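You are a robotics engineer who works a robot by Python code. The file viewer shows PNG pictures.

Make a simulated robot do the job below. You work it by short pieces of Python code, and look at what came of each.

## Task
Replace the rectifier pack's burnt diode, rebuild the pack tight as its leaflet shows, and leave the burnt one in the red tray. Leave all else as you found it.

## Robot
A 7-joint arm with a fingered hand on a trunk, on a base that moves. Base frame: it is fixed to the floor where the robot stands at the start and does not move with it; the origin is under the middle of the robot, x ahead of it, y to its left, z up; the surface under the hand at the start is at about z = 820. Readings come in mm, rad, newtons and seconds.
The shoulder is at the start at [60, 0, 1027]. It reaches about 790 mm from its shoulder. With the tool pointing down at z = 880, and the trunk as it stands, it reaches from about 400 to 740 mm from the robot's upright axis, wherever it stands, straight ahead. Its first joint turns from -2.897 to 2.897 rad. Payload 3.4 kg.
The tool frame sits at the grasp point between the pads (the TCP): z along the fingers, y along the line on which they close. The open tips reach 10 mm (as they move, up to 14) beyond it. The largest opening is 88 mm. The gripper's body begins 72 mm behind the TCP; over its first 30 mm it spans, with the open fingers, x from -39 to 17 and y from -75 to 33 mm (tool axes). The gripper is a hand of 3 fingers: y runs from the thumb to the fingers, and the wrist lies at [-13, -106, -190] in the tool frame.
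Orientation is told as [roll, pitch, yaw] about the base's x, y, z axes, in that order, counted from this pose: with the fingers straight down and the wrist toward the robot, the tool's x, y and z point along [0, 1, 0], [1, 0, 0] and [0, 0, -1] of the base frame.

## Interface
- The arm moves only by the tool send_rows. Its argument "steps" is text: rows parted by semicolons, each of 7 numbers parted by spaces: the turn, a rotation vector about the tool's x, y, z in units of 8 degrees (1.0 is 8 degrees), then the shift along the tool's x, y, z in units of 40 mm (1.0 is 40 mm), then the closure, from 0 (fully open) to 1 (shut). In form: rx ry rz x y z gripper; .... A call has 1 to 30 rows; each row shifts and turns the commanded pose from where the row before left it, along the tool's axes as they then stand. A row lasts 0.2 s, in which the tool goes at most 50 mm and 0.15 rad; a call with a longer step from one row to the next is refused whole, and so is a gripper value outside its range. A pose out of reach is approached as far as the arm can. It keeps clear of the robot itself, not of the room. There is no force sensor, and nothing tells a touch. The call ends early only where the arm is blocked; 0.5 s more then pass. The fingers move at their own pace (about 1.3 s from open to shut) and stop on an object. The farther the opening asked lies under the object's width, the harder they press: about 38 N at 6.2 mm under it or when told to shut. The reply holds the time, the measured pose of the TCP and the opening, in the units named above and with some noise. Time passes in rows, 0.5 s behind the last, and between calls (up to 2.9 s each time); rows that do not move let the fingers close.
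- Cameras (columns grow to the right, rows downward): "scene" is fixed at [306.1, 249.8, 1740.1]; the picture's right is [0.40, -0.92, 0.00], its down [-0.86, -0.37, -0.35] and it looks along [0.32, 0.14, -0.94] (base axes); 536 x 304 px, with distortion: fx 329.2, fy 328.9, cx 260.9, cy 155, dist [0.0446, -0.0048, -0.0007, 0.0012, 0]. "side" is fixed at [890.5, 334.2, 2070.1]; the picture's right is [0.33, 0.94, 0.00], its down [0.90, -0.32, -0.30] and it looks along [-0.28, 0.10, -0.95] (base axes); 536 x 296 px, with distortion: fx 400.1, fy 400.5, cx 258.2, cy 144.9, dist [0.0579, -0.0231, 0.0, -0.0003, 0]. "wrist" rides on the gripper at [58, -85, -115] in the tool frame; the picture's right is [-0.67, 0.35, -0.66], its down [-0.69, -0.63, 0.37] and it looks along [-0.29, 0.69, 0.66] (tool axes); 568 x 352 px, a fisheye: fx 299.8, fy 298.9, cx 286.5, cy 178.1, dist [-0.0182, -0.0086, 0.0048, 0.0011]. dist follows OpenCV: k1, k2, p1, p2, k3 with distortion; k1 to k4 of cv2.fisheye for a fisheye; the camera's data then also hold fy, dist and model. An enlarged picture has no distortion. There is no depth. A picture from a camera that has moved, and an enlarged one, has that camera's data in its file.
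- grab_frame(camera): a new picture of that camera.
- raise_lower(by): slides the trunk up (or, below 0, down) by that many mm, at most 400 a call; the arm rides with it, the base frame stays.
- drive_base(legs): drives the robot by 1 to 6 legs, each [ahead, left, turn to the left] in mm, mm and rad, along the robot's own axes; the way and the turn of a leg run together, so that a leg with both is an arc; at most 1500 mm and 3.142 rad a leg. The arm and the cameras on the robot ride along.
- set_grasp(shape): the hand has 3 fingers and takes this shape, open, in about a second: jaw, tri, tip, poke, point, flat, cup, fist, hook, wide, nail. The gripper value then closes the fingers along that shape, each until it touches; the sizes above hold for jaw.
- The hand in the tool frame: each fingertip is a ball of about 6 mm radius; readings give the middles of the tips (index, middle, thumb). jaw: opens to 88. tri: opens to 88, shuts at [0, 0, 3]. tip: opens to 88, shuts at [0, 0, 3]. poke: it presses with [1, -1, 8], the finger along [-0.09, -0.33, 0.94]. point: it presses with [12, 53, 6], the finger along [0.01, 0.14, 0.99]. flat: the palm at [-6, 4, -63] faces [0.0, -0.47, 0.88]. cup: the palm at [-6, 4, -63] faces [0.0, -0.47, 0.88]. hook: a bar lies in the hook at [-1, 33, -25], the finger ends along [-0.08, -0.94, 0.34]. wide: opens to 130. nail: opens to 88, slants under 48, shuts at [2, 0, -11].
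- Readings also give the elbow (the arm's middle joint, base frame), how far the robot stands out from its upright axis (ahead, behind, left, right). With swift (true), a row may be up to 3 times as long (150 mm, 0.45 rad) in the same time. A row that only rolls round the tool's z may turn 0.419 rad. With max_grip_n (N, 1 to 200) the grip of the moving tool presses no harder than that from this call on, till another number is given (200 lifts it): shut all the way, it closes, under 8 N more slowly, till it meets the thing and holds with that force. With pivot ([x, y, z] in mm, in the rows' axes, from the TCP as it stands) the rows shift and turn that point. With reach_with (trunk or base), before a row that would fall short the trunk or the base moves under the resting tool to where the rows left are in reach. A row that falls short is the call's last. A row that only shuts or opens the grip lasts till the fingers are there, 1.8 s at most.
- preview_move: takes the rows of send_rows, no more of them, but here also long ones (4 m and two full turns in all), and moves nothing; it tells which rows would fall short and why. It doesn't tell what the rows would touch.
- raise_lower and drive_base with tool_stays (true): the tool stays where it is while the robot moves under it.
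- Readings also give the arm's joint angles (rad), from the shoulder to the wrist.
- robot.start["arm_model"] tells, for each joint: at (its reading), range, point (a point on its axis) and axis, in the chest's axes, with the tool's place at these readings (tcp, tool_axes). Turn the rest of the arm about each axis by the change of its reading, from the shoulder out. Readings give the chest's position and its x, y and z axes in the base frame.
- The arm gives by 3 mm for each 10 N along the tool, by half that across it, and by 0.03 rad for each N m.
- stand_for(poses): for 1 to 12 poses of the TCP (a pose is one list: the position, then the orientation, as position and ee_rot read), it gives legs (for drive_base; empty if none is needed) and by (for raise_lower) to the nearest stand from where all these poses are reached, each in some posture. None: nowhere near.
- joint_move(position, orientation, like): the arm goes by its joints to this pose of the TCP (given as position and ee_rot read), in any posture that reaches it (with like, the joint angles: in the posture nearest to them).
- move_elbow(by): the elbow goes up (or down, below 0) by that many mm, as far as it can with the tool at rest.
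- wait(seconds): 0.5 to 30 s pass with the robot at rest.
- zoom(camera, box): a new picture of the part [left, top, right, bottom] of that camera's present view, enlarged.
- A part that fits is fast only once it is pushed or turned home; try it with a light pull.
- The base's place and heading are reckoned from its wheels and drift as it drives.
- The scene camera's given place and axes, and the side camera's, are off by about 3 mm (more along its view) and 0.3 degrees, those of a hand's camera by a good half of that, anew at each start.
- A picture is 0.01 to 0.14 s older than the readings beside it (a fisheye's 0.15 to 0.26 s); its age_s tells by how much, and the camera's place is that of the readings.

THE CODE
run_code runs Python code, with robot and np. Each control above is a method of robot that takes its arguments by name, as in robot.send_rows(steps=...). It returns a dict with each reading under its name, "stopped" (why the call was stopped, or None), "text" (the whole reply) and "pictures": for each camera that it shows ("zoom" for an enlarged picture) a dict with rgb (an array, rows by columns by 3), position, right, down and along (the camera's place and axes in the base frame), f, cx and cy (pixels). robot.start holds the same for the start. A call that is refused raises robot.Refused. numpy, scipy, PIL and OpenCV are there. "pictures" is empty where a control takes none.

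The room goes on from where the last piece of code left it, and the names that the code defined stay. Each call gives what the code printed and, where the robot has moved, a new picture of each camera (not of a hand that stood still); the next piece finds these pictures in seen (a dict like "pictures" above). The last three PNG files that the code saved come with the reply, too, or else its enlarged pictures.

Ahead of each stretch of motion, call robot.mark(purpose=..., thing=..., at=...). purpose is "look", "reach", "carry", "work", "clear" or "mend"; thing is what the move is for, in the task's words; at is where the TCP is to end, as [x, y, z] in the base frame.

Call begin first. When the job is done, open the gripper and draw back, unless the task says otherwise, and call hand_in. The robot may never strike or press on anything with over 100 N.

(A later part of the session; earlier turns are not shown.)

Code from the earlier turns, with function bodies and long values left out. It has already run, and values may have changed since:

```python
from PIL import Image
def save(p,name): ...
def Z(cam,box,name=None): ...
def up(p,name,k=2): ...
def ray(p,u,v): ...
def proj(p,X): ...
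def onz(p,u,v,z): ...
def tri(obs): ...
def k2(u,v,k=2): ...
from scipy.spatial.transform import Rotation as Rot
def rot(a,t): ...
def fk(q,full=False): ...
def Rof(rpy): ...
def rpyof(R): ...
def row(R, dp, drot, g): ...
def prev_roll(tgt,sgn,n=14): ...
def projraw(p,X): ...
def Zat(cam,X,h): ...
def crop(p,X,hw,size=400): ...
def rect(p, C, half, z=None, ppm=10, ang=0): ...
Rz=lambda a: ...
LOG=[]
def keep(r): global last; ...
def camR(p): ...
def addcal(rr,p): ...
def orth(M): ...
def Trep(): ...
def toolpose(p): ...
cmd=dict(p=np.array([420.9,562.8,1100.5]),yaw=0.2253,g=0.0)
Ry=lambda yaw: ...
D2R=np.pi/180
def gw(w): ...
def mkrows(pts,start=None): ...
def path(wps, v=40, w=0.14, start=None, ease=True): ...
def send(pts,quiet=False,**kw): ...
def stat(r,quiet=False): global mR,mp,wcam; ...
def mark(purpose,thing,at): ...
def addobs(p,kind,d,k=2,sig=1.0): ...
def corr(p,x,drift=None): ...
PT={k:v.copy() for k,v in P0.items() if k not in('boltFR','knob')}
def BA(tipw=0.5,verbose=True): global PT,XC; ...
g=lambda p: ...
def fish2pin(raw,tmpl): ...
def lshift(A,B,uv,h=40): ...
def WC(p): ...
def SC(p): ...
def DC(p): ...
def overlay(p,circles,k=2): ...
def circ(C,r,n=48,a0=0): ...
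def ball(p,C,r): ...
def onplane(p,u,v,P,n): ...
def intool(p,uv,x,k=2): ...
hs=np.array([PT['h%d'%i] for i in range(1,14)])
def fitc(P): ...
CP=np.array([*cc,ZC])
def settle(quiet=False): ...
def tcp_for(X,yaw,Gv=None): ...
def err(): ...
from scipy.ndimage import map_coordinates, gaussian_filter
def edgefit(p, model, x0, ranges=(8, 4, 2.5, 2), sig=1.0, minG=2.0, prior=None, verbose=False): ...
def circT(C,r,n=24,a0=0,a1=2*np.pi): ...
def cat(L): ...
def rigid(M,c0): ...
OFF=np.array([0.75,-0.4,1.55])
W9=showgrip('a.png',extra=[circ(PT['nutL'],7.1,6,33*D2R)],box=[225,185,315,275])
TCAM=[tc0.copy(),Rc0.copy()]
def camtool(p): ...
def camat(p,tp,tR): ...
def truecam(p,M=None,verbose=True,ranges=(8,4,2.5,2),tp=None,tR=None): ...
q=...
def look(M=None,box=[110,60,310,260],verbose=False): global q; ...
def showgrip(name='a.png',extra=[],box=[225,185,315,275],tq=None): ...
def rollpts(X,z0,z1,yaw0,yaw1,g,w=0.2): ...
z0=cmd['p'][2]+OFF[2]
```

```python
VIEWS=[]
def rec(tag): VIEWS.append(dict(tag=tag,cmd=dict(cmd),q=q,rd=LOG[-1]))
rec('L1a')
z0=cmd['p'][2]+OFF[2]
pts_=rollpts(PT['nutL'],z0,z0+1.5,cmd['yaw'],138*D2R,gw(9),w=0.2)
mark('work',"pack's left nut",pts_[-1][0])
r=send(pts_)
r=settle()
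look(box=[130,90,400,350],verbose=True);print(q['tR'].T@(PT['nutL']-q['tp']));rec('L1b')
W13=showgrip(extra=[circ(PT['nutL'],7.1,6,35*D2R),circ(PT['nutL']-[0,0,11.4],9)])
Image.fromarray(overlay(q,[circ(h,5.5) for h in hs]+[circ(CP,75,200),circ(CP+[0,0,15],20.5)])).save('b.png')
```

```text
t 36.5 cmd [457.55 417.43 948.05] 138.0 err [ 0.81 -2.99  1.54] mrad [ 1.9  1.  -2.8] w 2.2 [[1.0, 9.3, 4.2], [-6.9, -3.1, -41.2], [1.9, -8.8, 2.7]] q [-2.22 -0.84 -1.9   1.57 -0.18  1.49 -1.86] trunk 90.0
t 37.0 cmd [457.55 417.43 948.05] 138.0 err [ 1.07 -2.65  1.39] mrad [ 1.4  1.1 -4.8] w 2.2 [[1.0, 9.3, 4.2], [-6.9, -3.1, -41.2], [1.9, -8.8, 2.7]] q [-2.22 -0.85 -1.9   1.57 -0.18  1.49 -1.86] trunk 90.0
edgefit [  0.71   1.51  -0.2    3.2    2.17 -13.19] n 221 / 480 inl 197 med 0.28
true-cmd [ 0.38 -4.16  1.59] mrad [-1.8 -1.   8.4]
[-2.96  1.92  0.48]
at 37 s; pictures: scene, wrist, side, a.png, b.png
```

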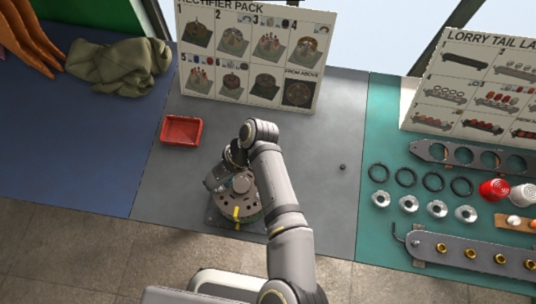

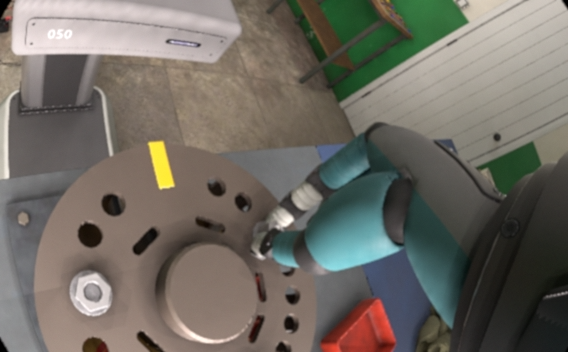

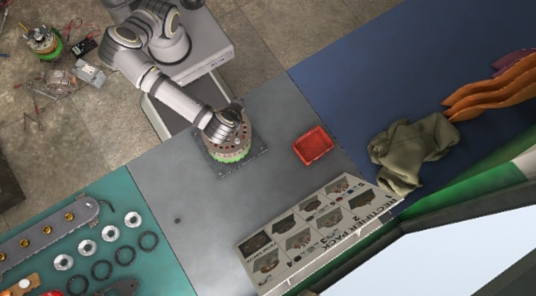

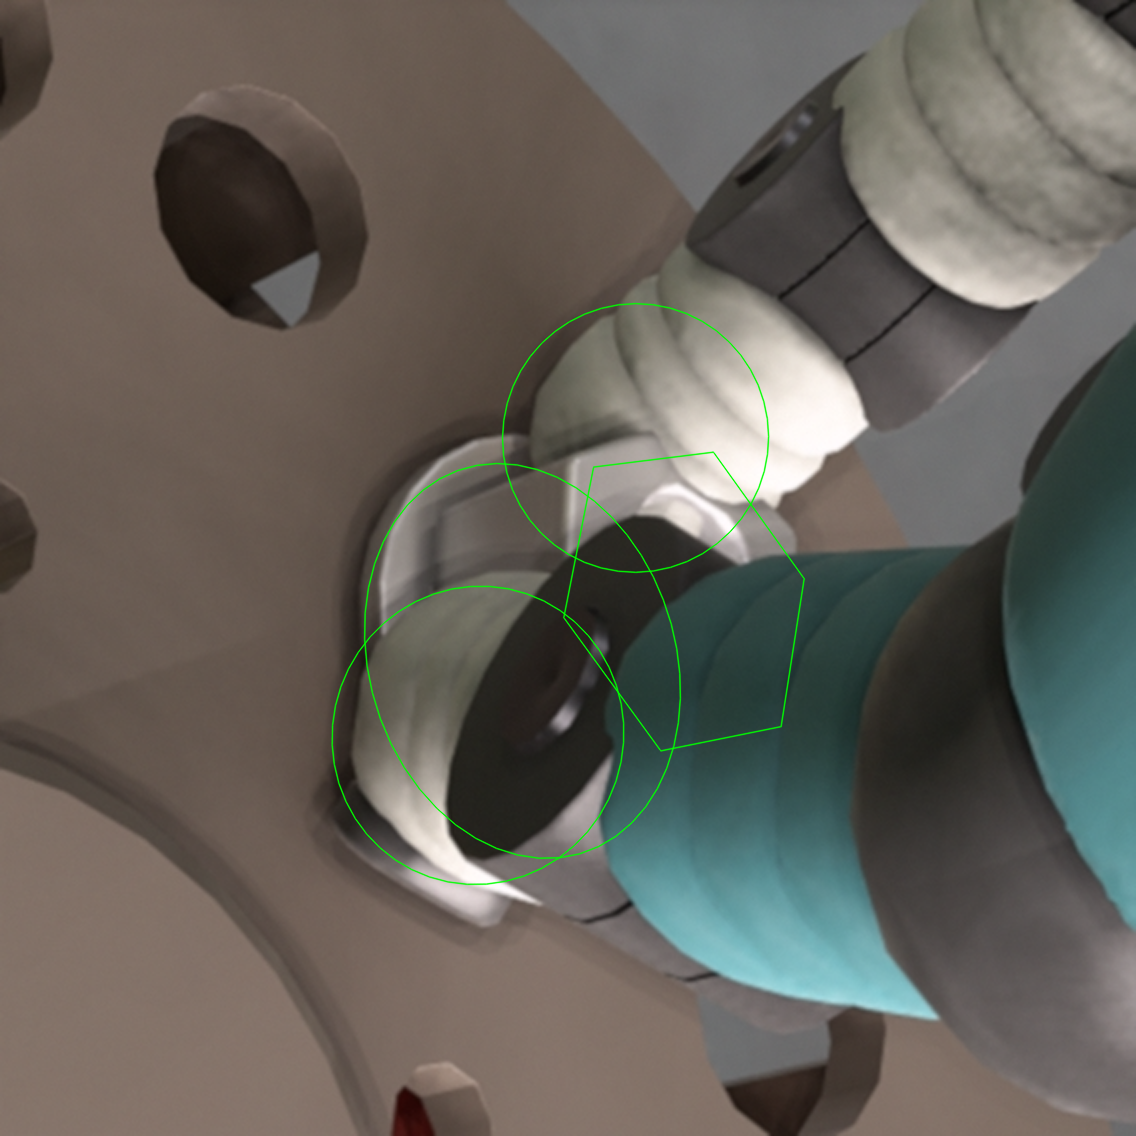

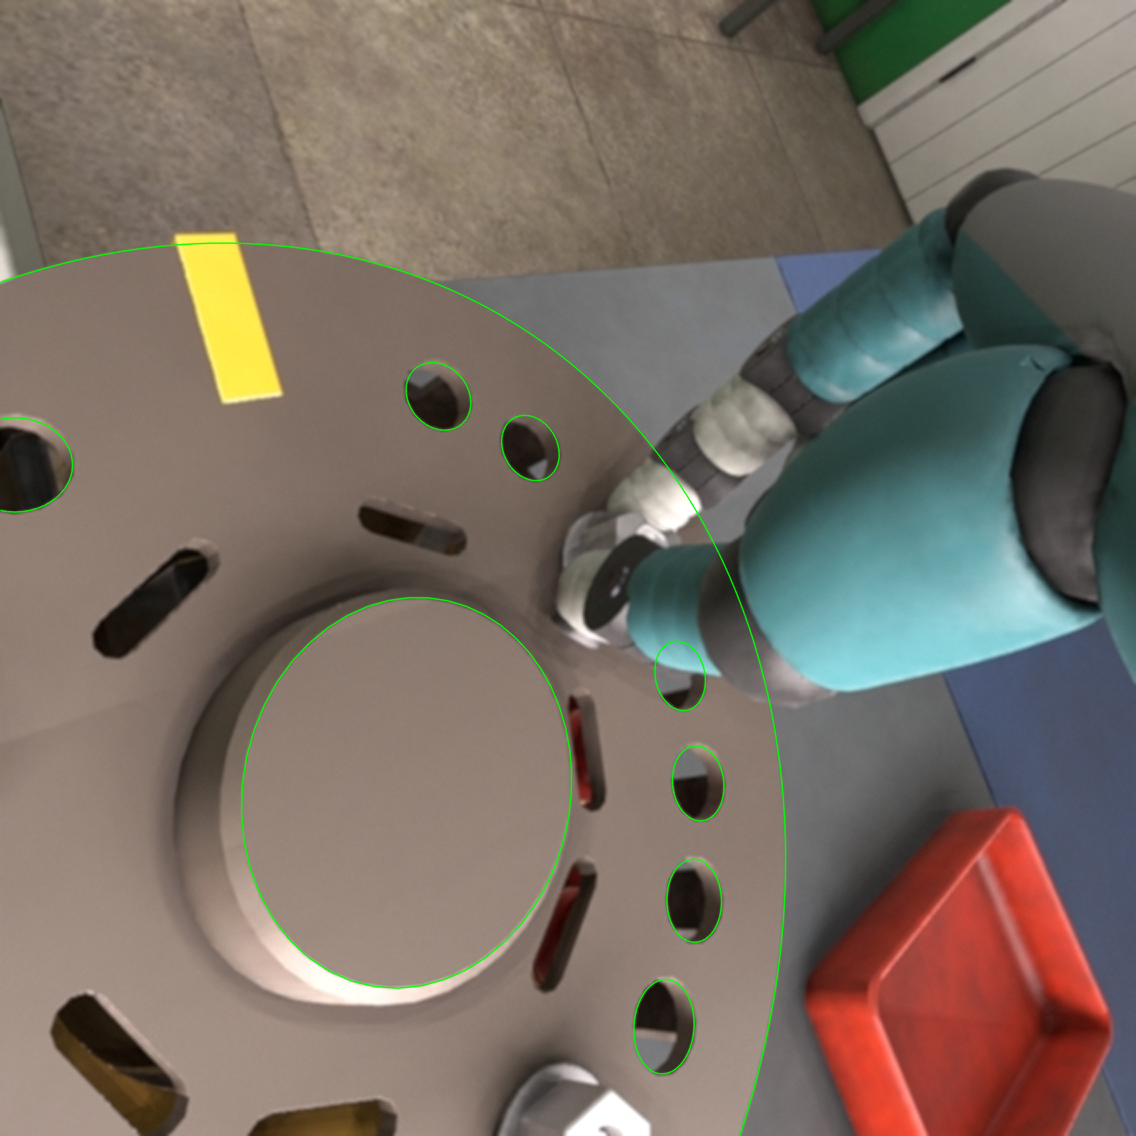

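```python
r=send([(cmd['p'],cmd['yaw'],gw(24))])
r=settle()
look(box=[130,90,400,350],verbose=True);print(q['tR'].T@(PT['nutL']-q['tp']));rec('L1c')
W14=showgrip(extra=[circ(PT['nutL'],7.1,6,35*D2R),circ(PT['nutL']-[0,0,11.4],9)])
W14w=Z('wrist',[10,120,240,350]);qq=camat(W14w,q['tp'],q['tR'])
Image.fromarray(overlay(qq,[circ(h,5.5) for h in hs]+[circ(PT['nutR'],7.1,6,43.5*D2R),circ(PT['boltFR'],5)])).save('b.png')
```

```text
t 39.3 cmd [457.55 417.43 948.05] 138.0 err [ 0.22 -2.6   0.55] mrad [ 1.3  1.9 -5.1] w 23.4 [[-1.2, 17.8, 4.6], [-8.1, -3.0, -39.9], [0.4, -18.6, 1.9]] q [-2.22 -0.84 -1.9   1.57 -0.18  1.49 -1.86] trunk 90.0
t 39.8 cmd [457.55 417.43 948.05] 138.0 err [ 0.21 -2.36  0.19] mrad [ 1.3  2.  -5. ] w 23.4 [[-1.2, 17.8, 4.6], [-8.1, -3.0, -39.9], [0.4, -18.6, 1.9]] q [-2.22 -0.85 -1.9   1.57 -0.18  1.48 -1.86] trunk 90.0
edgefit [ -0.25   0.8   -1.51   2.22   2.06 -13.43] n 202 / 480 inl 172 med 0.27
true-cmd [ 0.46 -3.15  1.7 ] mrad [-1.  -0.1  8.5]
[-2.15  1.31  0.59]
at 40 s; pictures: scene, wrist, side, a.png, b.png
```

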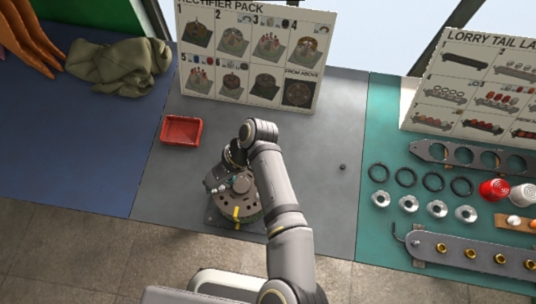

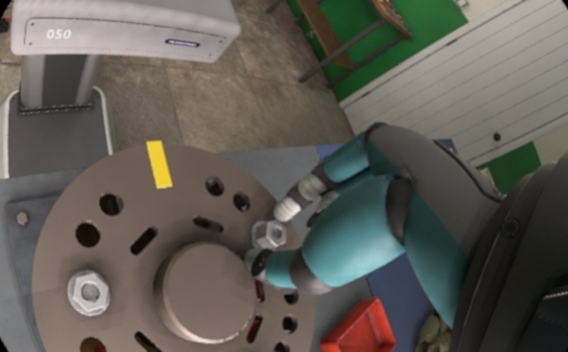

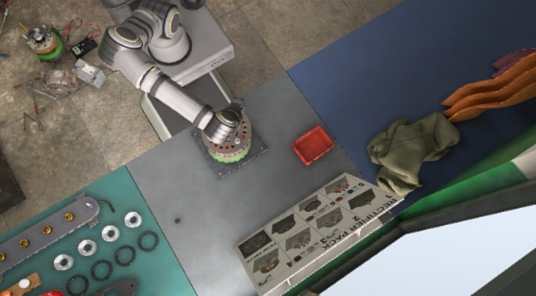

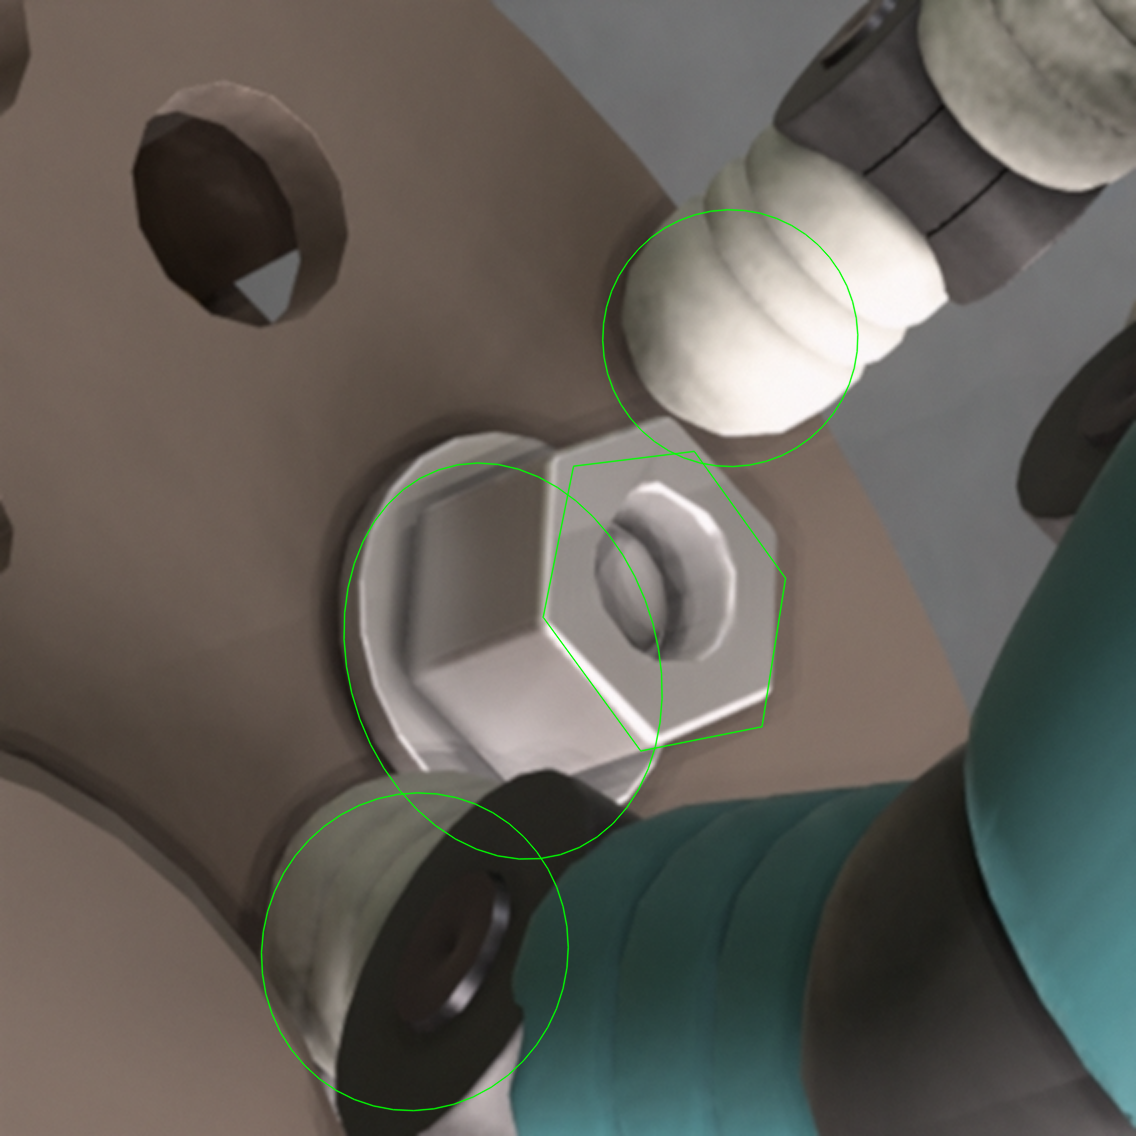

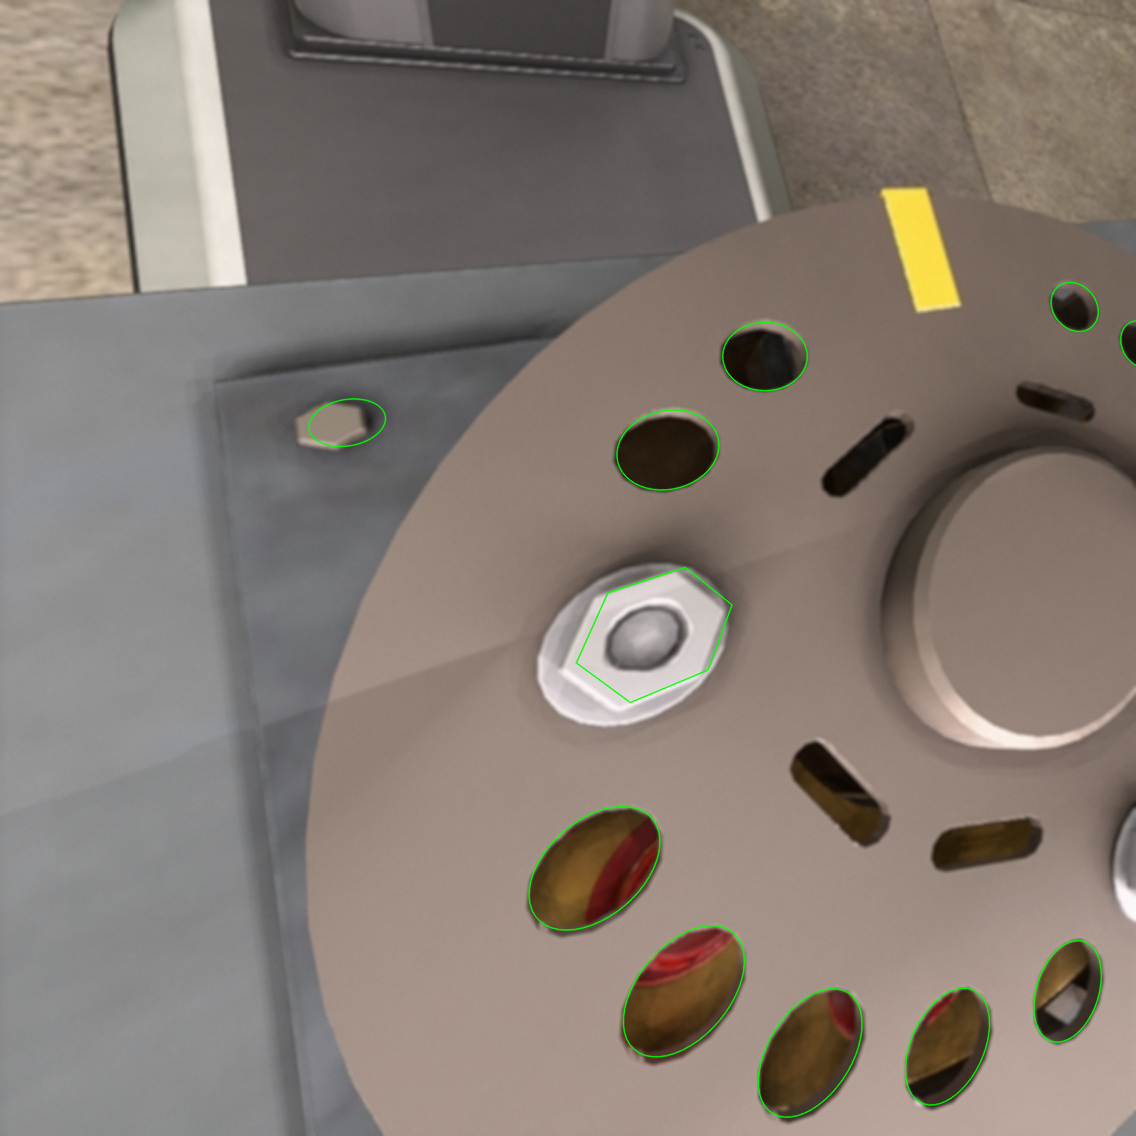

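```python
def cmdfor(X,z,yaw,off=None): return tcp_for([X[0],X[1],z],yaw)-(OFF if off is None else off)
mark('work',"pack's left nut",cmdfor(PT['nutL'],950,-102*D2R))
for y1,z1 in((60,956),(-20,956),(-102,950)):
    z0=cmd['p'][2]+OFF[2]
    r=send(rollpts(PT['nutL'],z0,z1,cmd['yaw'],y1*D2R,gw(24),w=0.4),quiet=True)
    r=settle();look(box=[90,60,380,350]);rec('ret')
W15=showgrip(extra=[circ(PT['nutL'],7.1,6,35*D2R),circ(PT['nutL']-[0,0,11.4],9)])
```

```text
t 42.0 cmd [457.95 417.36 954.45] 60.0 err [-1.03 -1.83  2.47] mrad [2.7 0.6 1. ] w 23.4 [[-1.2, 17.8, 4.6], [-8.1, -3.0, -39.9], [0.4, -18.6, 1.9]] q [-1.41 -0.31 -1.44  2.17  0.34  0.62 -1.15] trunk 90.0
true-cmd [-1.66 -3.63  2.33] mrad [ 0.2  0.2 10.3]
t 44.0 cmd [457.96 416.96 954.45] -20.0 err [ 0.33 -0.98  1.74] mrad [-0.6 -2.1  1.1] w 23.4 [[-1.2, 17.8, 4.6], [-8.1, -3.0, -39.9], [0.4, -18.6, 1.9]] q [-0.19 -0.1   0.12  2.26 -0.78  0.7   1.43] trunk 90.0
true-cmd [-1.31 -1.32  2.7 ] mrad [-3.  -1.6 10.8]
t 46.0 cmd [457.55 416.88 948.45] -102.0 err [-0.92  0.64  1.06] mrad [-1.7 -1.6 -3.3] w 23.4 [[-1.2, 17.8, 4.6], [-8.1, -3.0, -39.9], [0.4, -18.6, 1.9]] q [-0.18  0.41  0.21  1.65 -0.5   1.6   2.51] trunk 90.0
true-cmd [-0.49 -0.45  1.62] mrad [ 1.6 -0.6  7.7]
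at 46 s; pictures: scene, wrist, side, a.png
```

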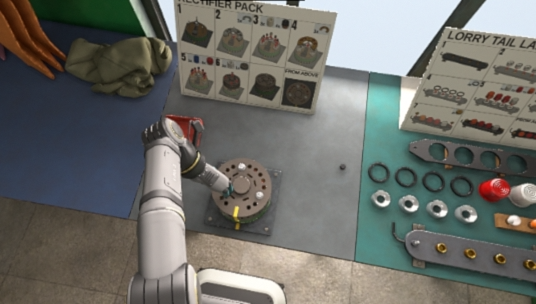

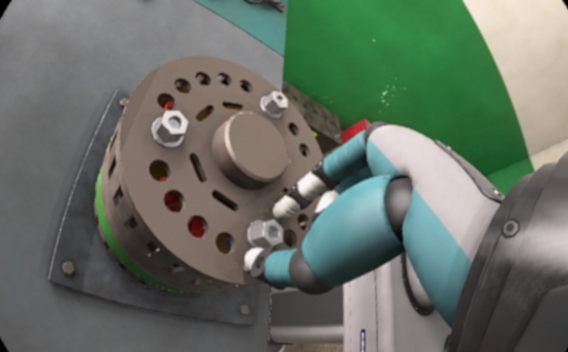

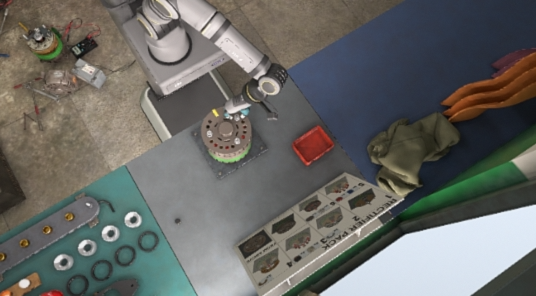

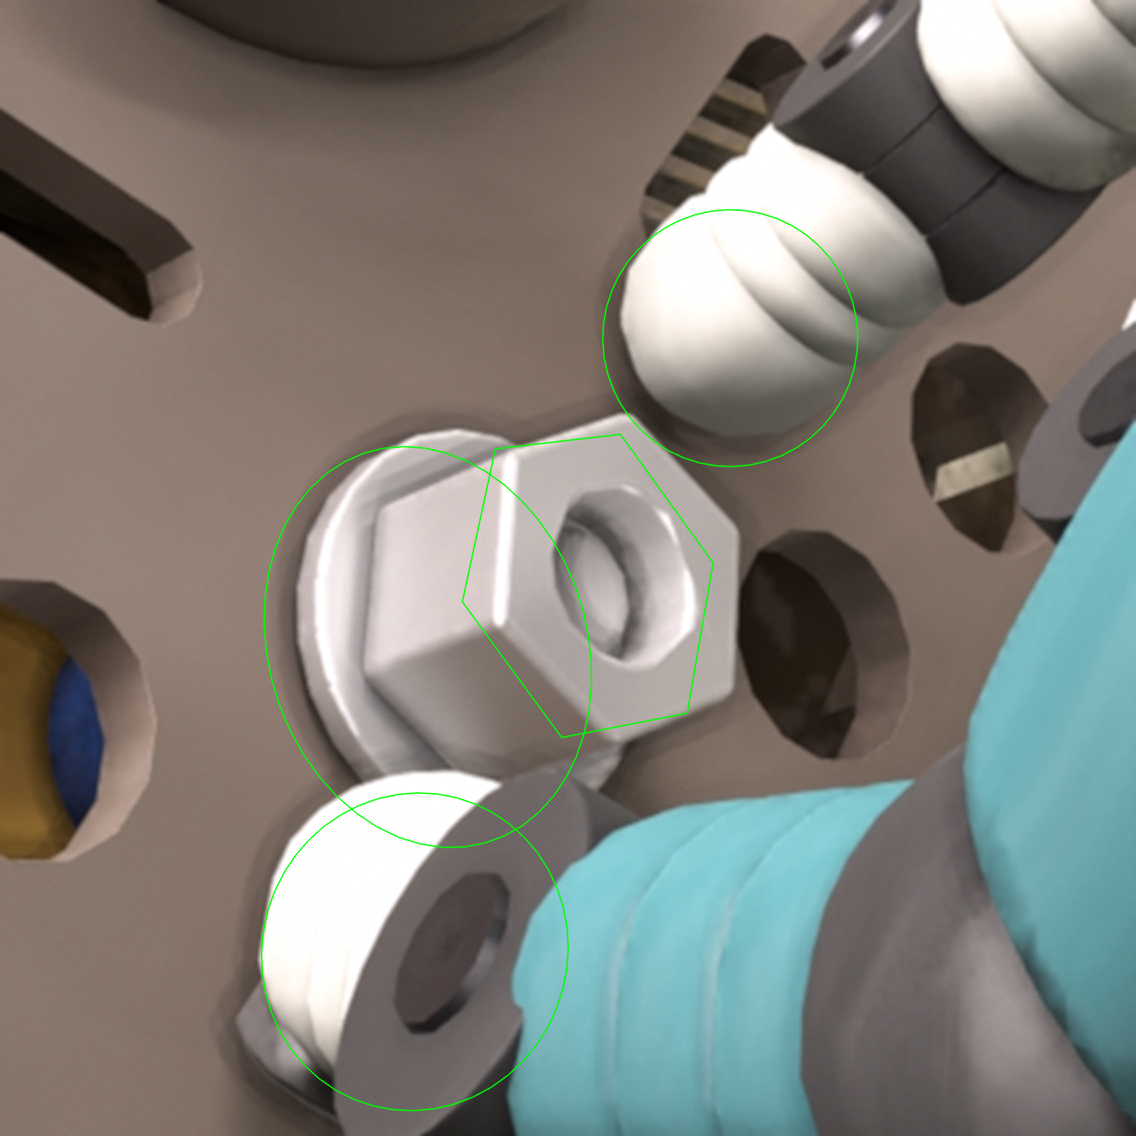

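```python
X,res=tri([(W14,*k2(664,571)),(W15,*k2(625,575))]);print(X,res,X-PT['nutL'])
def nut_in_tool(p,uv,ztool):
    qq=camtool(p);o,d=ray(qq,*k2(*uv));return o+d*(ztool-o[2])/d[2]
print(nut_in_tool(W15,(625,575),W15['tp'][2]-X[2]),nut_in_tool(W14,(664,571),W14['tp'][2]-X[2]))
OY=np.array([-140,-100,-70,-20,60,138,170])*D2R
OT=np.array([[0.6,0.3,1.5],[0.3,0.7,1.5],[0.3,1.0,1.6],[-0.3,0,2.0],[-0.7,-1.8,2.2],[0.8,-1.8,1.4],[0.8,-1.5,1.2]])
def offy(yaw): return np.array([np.interp(yaw,OY,OT[:,i]) for i in range(3)])
def cmdfor(X,z,yaw): return tcp_for([X[0],X[1],z],yaw)-offy(yaw)
def rollpts(X,z0,z1,yaw0,yaw1,g,w=0.2,hump=0):
    L=abs(yaw1-yaw0)/w;n=int(np.ceil(L+1-1e-6));st=np.ones(n);st[0]=st[-1]=0.5;s=np.cumsum(st)/st.sum()
    return [(cmdfor(X,z0+(z1-z0)*t+hump*min(1,5*t,5*(1-t)),yaw0+(yaw1-yaw0)*t),yaw0+(yaw1-yaw0)*t,g) for t in s]
def preview(pts):
    rows,c=mkrows(pts);return robot.preview_move(steps='; '.join(rows))['text'].split('\n')[0]
print(preview(rollpts(PT['nutL'],949,951,cmd['yaw'],168*D2R,0.9)))
```

```text
[457.47 416.11 949.96] [0.05 0.05] [-0.99 -0.65  0.8 ]
[0.41 0.25 0.11] [-1.02  1.57 -0.2 ]
every row is in reach
at 46 s; pictures: scene, wrist, side
```

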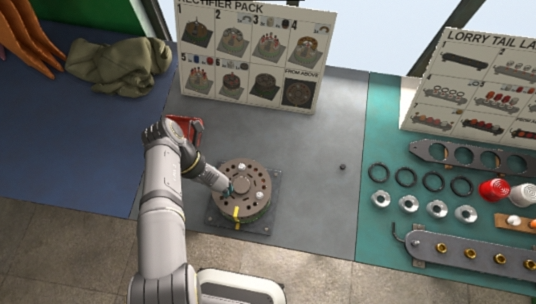

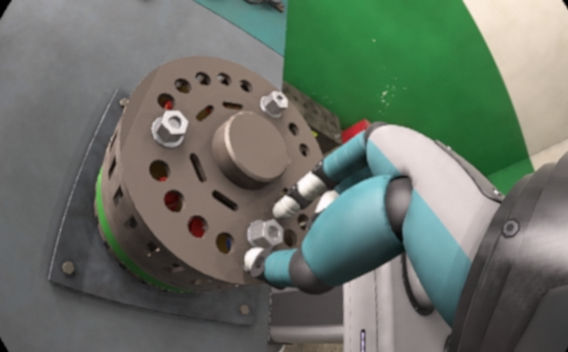

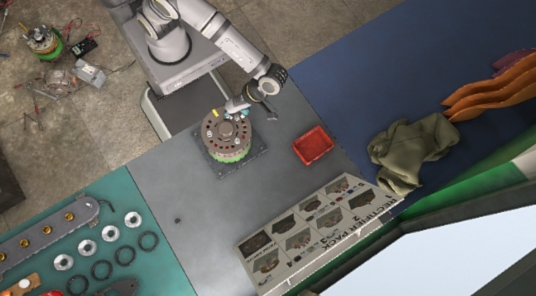

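```python
GN=gw(9)
p1=rollpts(PT['nutL'],949.3,951.3,cmd['yaw'],168*D2R,GN,w=0.22)
mark('work',"pack's left nut",p1[-1][0])
r=send([(cmdfor(PT['nutL'],949.3,cmd['yaw']),cmd['yaw'],cmd['g']),(cmdfor(PT['nutL'],949.3,cmd['yaw']),cmd['yaw'],GN)],max_grip_n=7)
Wa=Z('wrist',[225,185,315,275])
r=send(p1)
r=settle()
look(box=[130,90,400,350]);rec('L2')
Wb=Z('wrist',[225,185,315,275])
Image.fromarray(np.hstack([Wa['rgb'],Wb['rgb']])).save('a.png')
```

```text
t 47.6 cmd [457.98 415.8  947.8 ] -102.0 err [0.92 1.19 1.54] mrad [ 0.2 -2.2  0.2] w 12.4 [[1.6, 9.1, 2.1], [-8.3, -3.4, -44.5], [0.3, -13.0, 2.6]] q [-0.18  0.41  0.21  1.66 -0.5   1.6   2.51] trunk 90.0
t 52.8 cmd [457.39 418.43 950.09] 168.0 err [ 1.4  -1.49  1.42] mrad [-2.2 -2.2 -1.1] w 11.6 [[1.6, 9.1, 2.1], [-7.8, -1.4, -47.9], [0.7, -13.2, 2.3]] q [-0.32  0.6  -0.42  1.4   0.44  1.81 -2.85] trunk 90.0
t 53.3 cmd [457.39 418.43 950.09] 168.0 err [ 1.24 -1.25  1.45] mrad [-1.9 -2.3 -3.4] w 11.8 [[1.6, 9.1, 2.1], [-8.5, -1.8, -48.5], [0.9, -11.8, 2.0]] q [-0.32  0.6  -0.42  1.4   0.44  1.81 -2.84] trunk 90.0
true-cmd [ 0.   -2.27  1.73] mrad [-1.  -3.9  7.9]
at 53 s; pictures: scene, wrist, side, a.png
```

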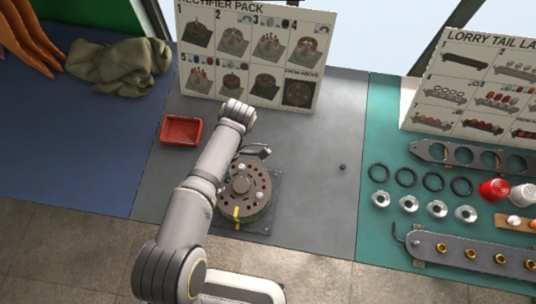

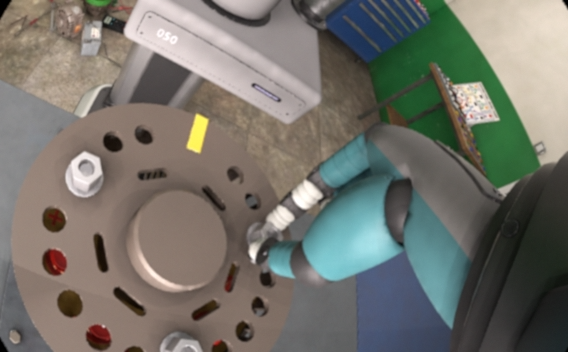

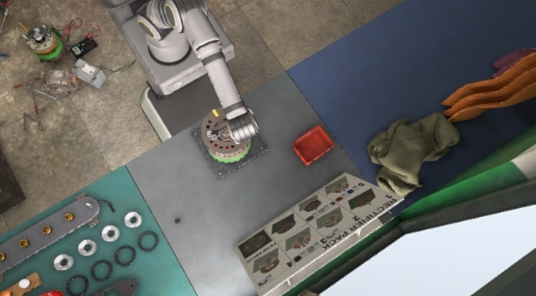

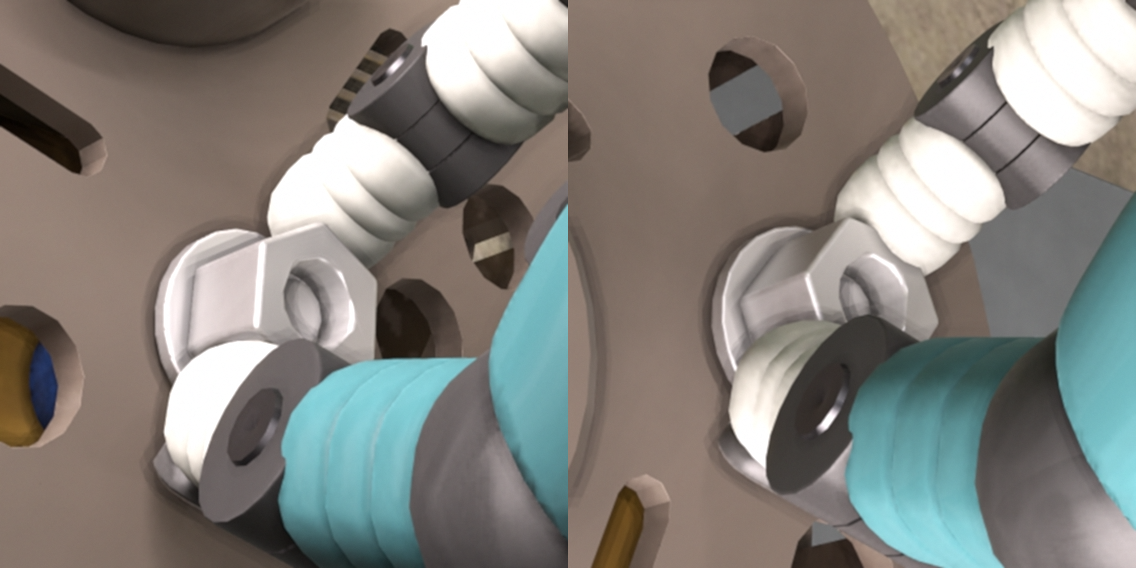

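```python
def backswing(X,z0,z1,y1,wopen=24,hump=3):
    pts_=[(cmd['p'],cmd['yaw'],gw(wopen))]+rollpts(X,z0,z1,cmd['yaw'],y1,gw(wopen),w=0.4,hump=hump)
    return pts_
pb=backswing(PT['nutL'],951.3,950.6,-132*D2R)
mark('work',"pack's left nut",pb[-1][0])
r=send(pb,quiet=True);r=settle();look(box=[100,50,330,280]);rec('L3s')
W16=showgrip(extra=[circ(PT['nutL']+[-1,-0.65,0],7.1,6,35*D2R),circ(PT['nutL']+[-1,-0.65,-11.4],9)])
p=Zat('side',PT['nutL'],10);up(p,'b.png')
```

```text
t 58.6 cmd [457.64 416.22 949.1 ] -132.0 err [0.69 0.24 1.55] mrad [-2.8  0.9 -4.5] w 24.2 [[0.0, 17.8, 2.9], [-6.7, -2.8, -40.5], [0.1, -18.0, 2.0]] q [ 0.03  0.56  0.38  1.45 -0.35  1.8   2.92] trunk 90.0
true-cmd [ 0.64 -1.73  1.44] mrad [ 0.1 -1.2  5.3]
at 59 s; pictures: scene, wrist, side, a.png, b.png
```

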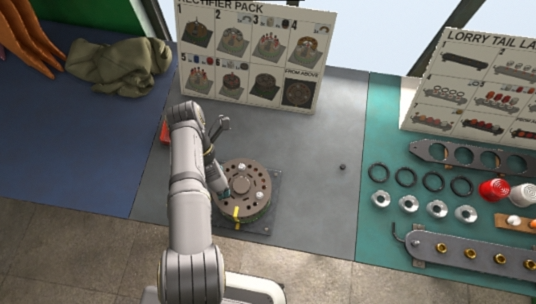

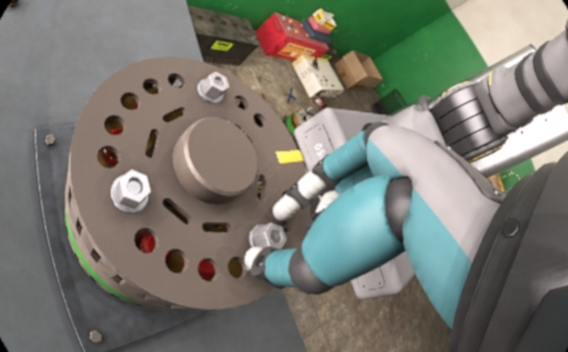

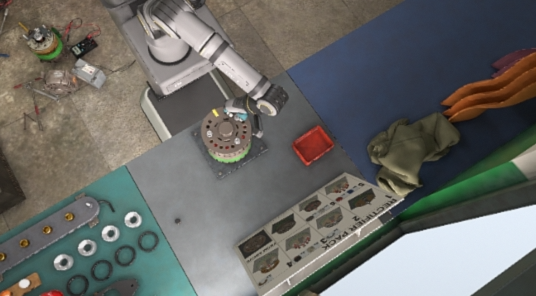

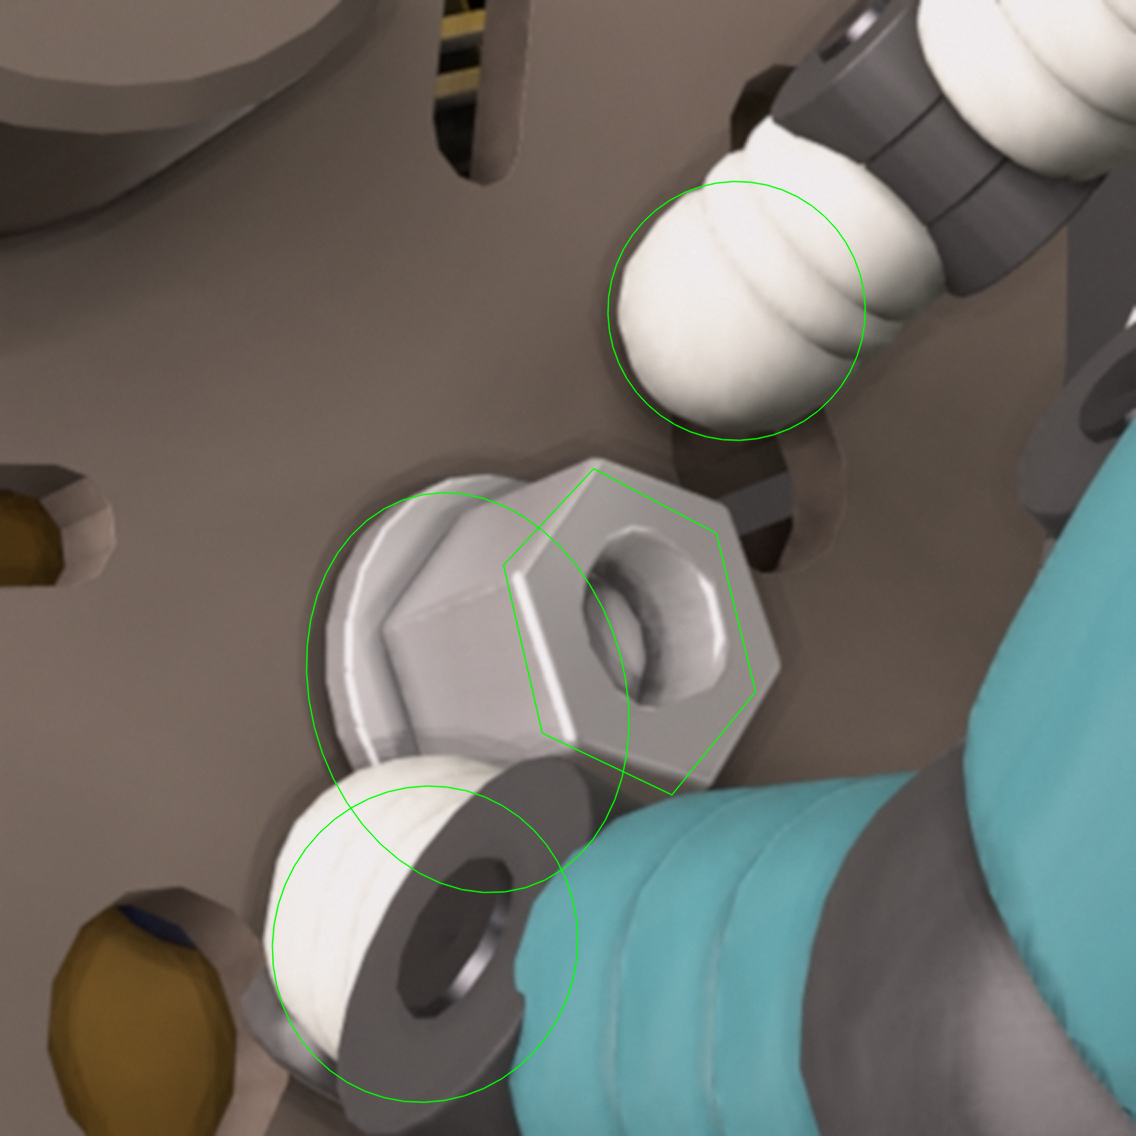

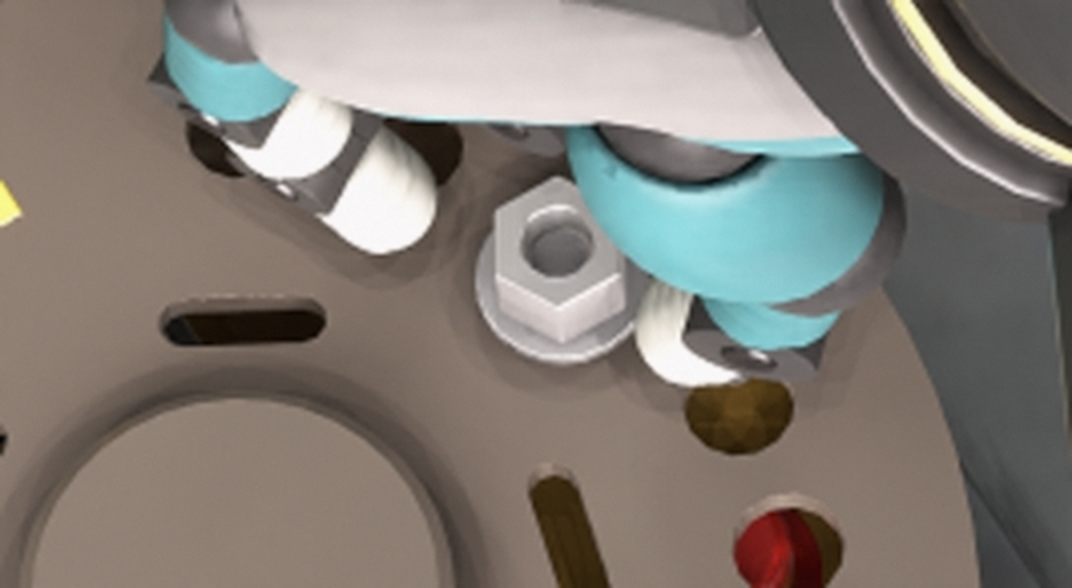

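```python
def seg(a,b,n):
    a=np.array(a,float);b=np.array(b,float);t=(np.arange(n)+0.5)/n;return a+t[:,None]*(b-a),np.tile((b-a)/np.linalg.norm(b-a),(n,1))
def nutmodel(ang,camdir,up=1):
    # origin: centre of top face; 'up'=+1 base frame (z up), -1 tool frame. camdir: azimuth of the camera
    cs=[np.array([7.1*np.cos(ang+k*np.pi/3),7.1*np.sin(ang+k*np.pi/3),0]) for k in range(7)]
    L=[seg(cs[k],cs[k+1],8) for k in range(6)]+[circT([0,0,0],3.8,24)]
    L.append(circT([0,0,-11.2*up],9,28,camdir-1.35,camdir+1.35))
    L.append(circT([0,0,-10*up],9,10,camdir+1.35,camdir+2.1));L.append(circT([0,0,-10*up],9,10,camdir-2.1,camdir-1.35))
    return cat(L)
def gradim(p,sig=1.5):
    I=p['rgb'].astype(float)
    gx=np.stack([gaussian_filter(I[...,c],sig,order=(0,1)) for c in range(3)],-1);gy=np.stack([gaussian_filter(I[...,c],sig,order=(1,0)) for c in range(3)],-1)
    return (gx*gx).mean(-1),(gx*gy).mean(-1),(gy*gy).mean(-1)
def score(p,Gm,M,offs,cap=4.):
    P,T=M;X=P[None]+offs[:,None,:];uv=proj(p,X);t=proj(p,P+offs.mean(0)+0.05*T)-proj(p,P+offs.mean(0));t/=np.linalg.norm(t,axis=1)[:,None];n=np.c_[-t[:,1],t[:,0]]
    H,W=Gm[0].shape;u=np.clip(np.round(uv[...,0]).astype(int),0,W-1);v=np.clip(np.round(uv[...,1]).astype(int),0,H-1)
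    xx,xy,yy=[g[v,u] for g in Gm]
    gn=np.sqrt(np.maximum(xx*n[:,0]**2+2*xy*n[:,0]*n[:,1]+yy*n[:,1]**2,0));gt=np.sqrt(np.maximum(xx*t[:,0]**2+2*xy*t[:,0]*t[:,1]+yy*t[:,1]**2,0))
    return np.clip(gn-1.5*gt,0,cap).mean(1)
def grid(c,rg,st):
    g=np.arange(-rg,rg+1e-6,st);return np.array([[c[0]+a,c[1]+b,c[2]] for a in g for b in g])
def findnut(p,c,rg=3.5,save=None):
    # in the tool frame; c = expected centre of the top face
    qq=camtool(p);Gm=gradim(p);camdir=np.arctan2(TCAM[0][1]-c[1],TCAM[0][0]-c[0]);best=(-1,)
    offs=grid(c,rg,0.2)
    for a in np.arange(0,60,4)*D2R:
        s=score(qq,Gm,nutmodel(a,camdir,-1),offs);k=s.argmax()
        if s[k]>best[0]:best=(s[k],a,offs[k])
    def m(x):
        P,T=nutmodel(x[2],camdir,-1);return P+[x[0],x[1],c[2]],T
    x,n=edgefit(qq,m,[*best[2][:2],best[1]],ranges=(3,2))
    if save: Image.fromarray(overlay(qq,[circ([x[0],x[1],c[2]],7.1,6,x[2]),circ([x[0],x[1],c[2]],3.8),circ([x[0],x[1],c[2]+11.2],9)])).save(save)
    # rel: how far the flats are turned (anticlockwise from above) from the pinch line
    rel=-((x[2]/D2R+30)%60-30)
    return np.array([x[0],x[1],c[2]]),rel,best[0]
for p,zt in((W9,-0.6),(W15,0.1),(W14,-0.2),(W16,W16['tp'][2]-951.0)):
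    print(findnut(p,[0,0,zt],save='a.png'))
```

```text
(array([-0.98,  0.54, -0.6 ]), np.float64(4.448022444645744), np.float64(3.3090053812513056))
(array([0.53, 0.2 , 0.1 ]), np.float64(-1.7233100299924473), np.float64(3.2371016288862915))
(array([-1.13,  1.53, -0.2 ]), np.float64(-3.9059984097965454), np.float64(3.0720230135925854))
(array([-1.55, -0.88, -0.46]), np.float64(23.3701740304935), np.float64(3.012468770266323))
at 59 s; pictures: a.png
```

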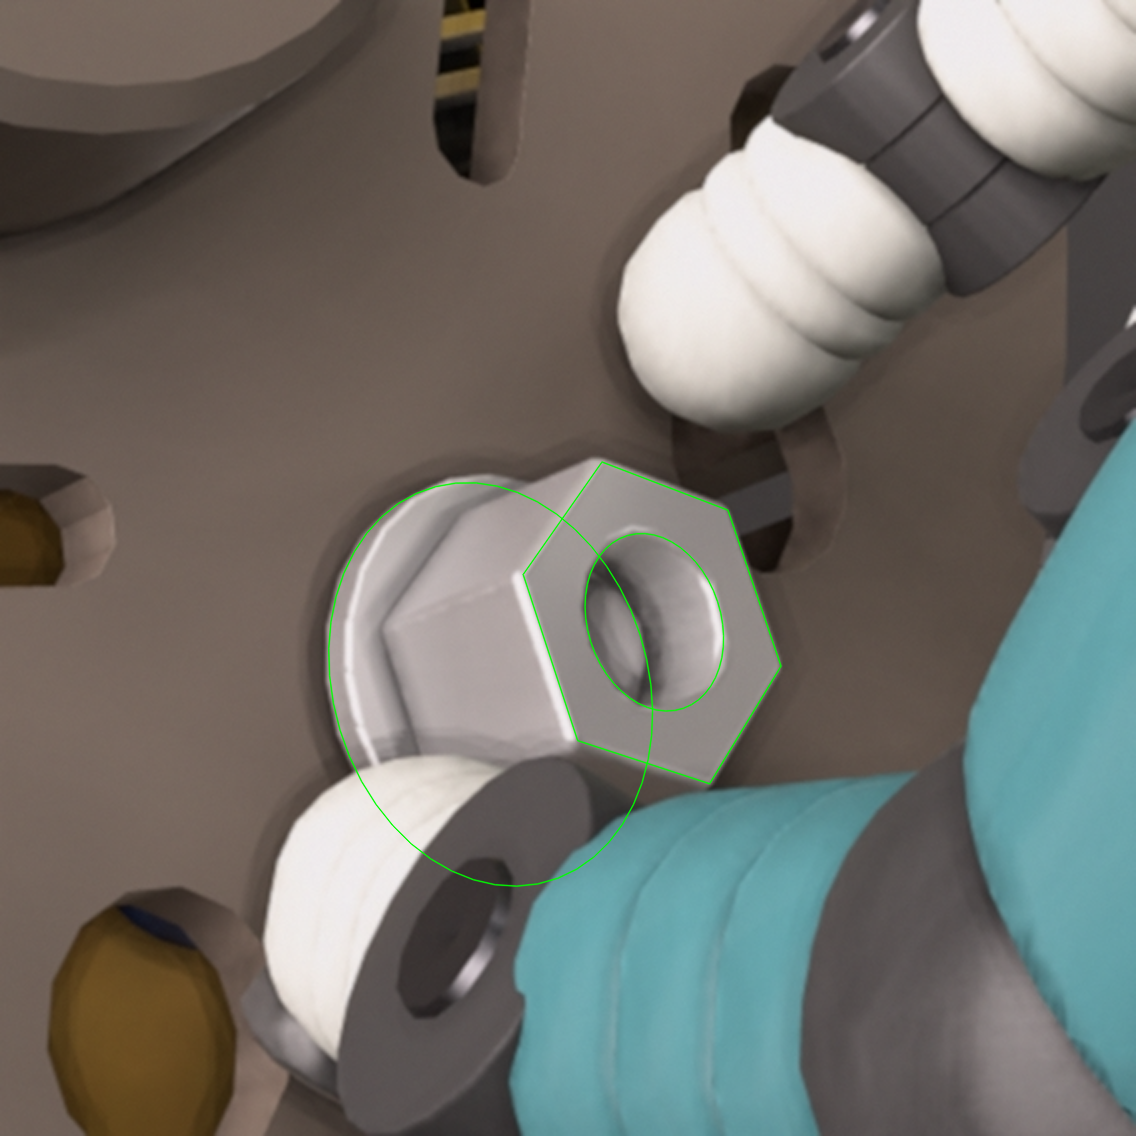

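```python
OY=np.array([-135,-100,-70,-20,60,138,170])*D2R
OT=np.array([[1.3,-0.9,1.5],[0.5,0.5,1.5],[0.3,1.0,1.6],[-0.3,0,2.0],[-0.7,-1.8,2.2],[0.8,-1.8,1.4],[1.0,-1.3,1.5]])
NB=[225,185,315,275]
y0=cmd['yaw']
p1=rollpts(PT['nutL'],950.3,953.3,y0,168*D2R,GN,w=0.22)
mark('work',"pack's left nut",p1[-1][0])
c0=cmdfor(PT['nutL'],950.3,y0)
r=send([(c0,y0,cmd['g']),(c0,y0,GN)],max_grip_n=8)
Wa=Z('wrist',NB)
r=send(p1,quiet=True)
r=settle()
look(box=[60,100,310,350]);rec('L3')
Wb=Z('wrist',NB)
Image.fromarray(np.hstack([Wa['rgb'],Wb['rgb']])).save('a.png')
print(findnut(Wa,[0,0,-0.7]),findnut(Wb,[0,0,q['tp'][2]-952.6],save='b.png'))
```

```text
t 60.2 cmd [456.95 417.38 948.8 ] -132.0 err [-0.66 -1.09  1.55] mrad [-2.8  0.1 -1.9] w 13.1 [[0.8, 9.0, 2.7], [-7.6, -2.6, -43.9], [-0.4, -12.8, 2.8]] q [-0.    0.55  0.34  1.46 -0.34  1.8   2.92] trunk 90.0
t 66.2 cmd [457.2  418.25 951.81] 168.0 err [ 0.59 -0.01  1.14] mrad [-0.9 -0.7 -2.2] w 11.0 [[0.8, 9.0, 2.7], [-7.9, -2.3, -50.5], [1.0, -11.9, 1.6]] q [-0.32  0.59 -0.42  1.4   0.44  1.82 -2.85] trunk 90.0
true-cmd [-0.04 -2.34  1.1 ] mrad [ 0.7 -3.9  8. ]
(array([ 0.46, -0.58, -0.7 ]), np.float64(22.4796310001891), np.float64(2.4285727535253443)) (array([ 0.06, -1.02,  0.31]), np.float64(21.653267521965063), np.float64(2.1205038407797203))
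at 66 s; pictures: scene, wrist, side, a.png, b.png
```

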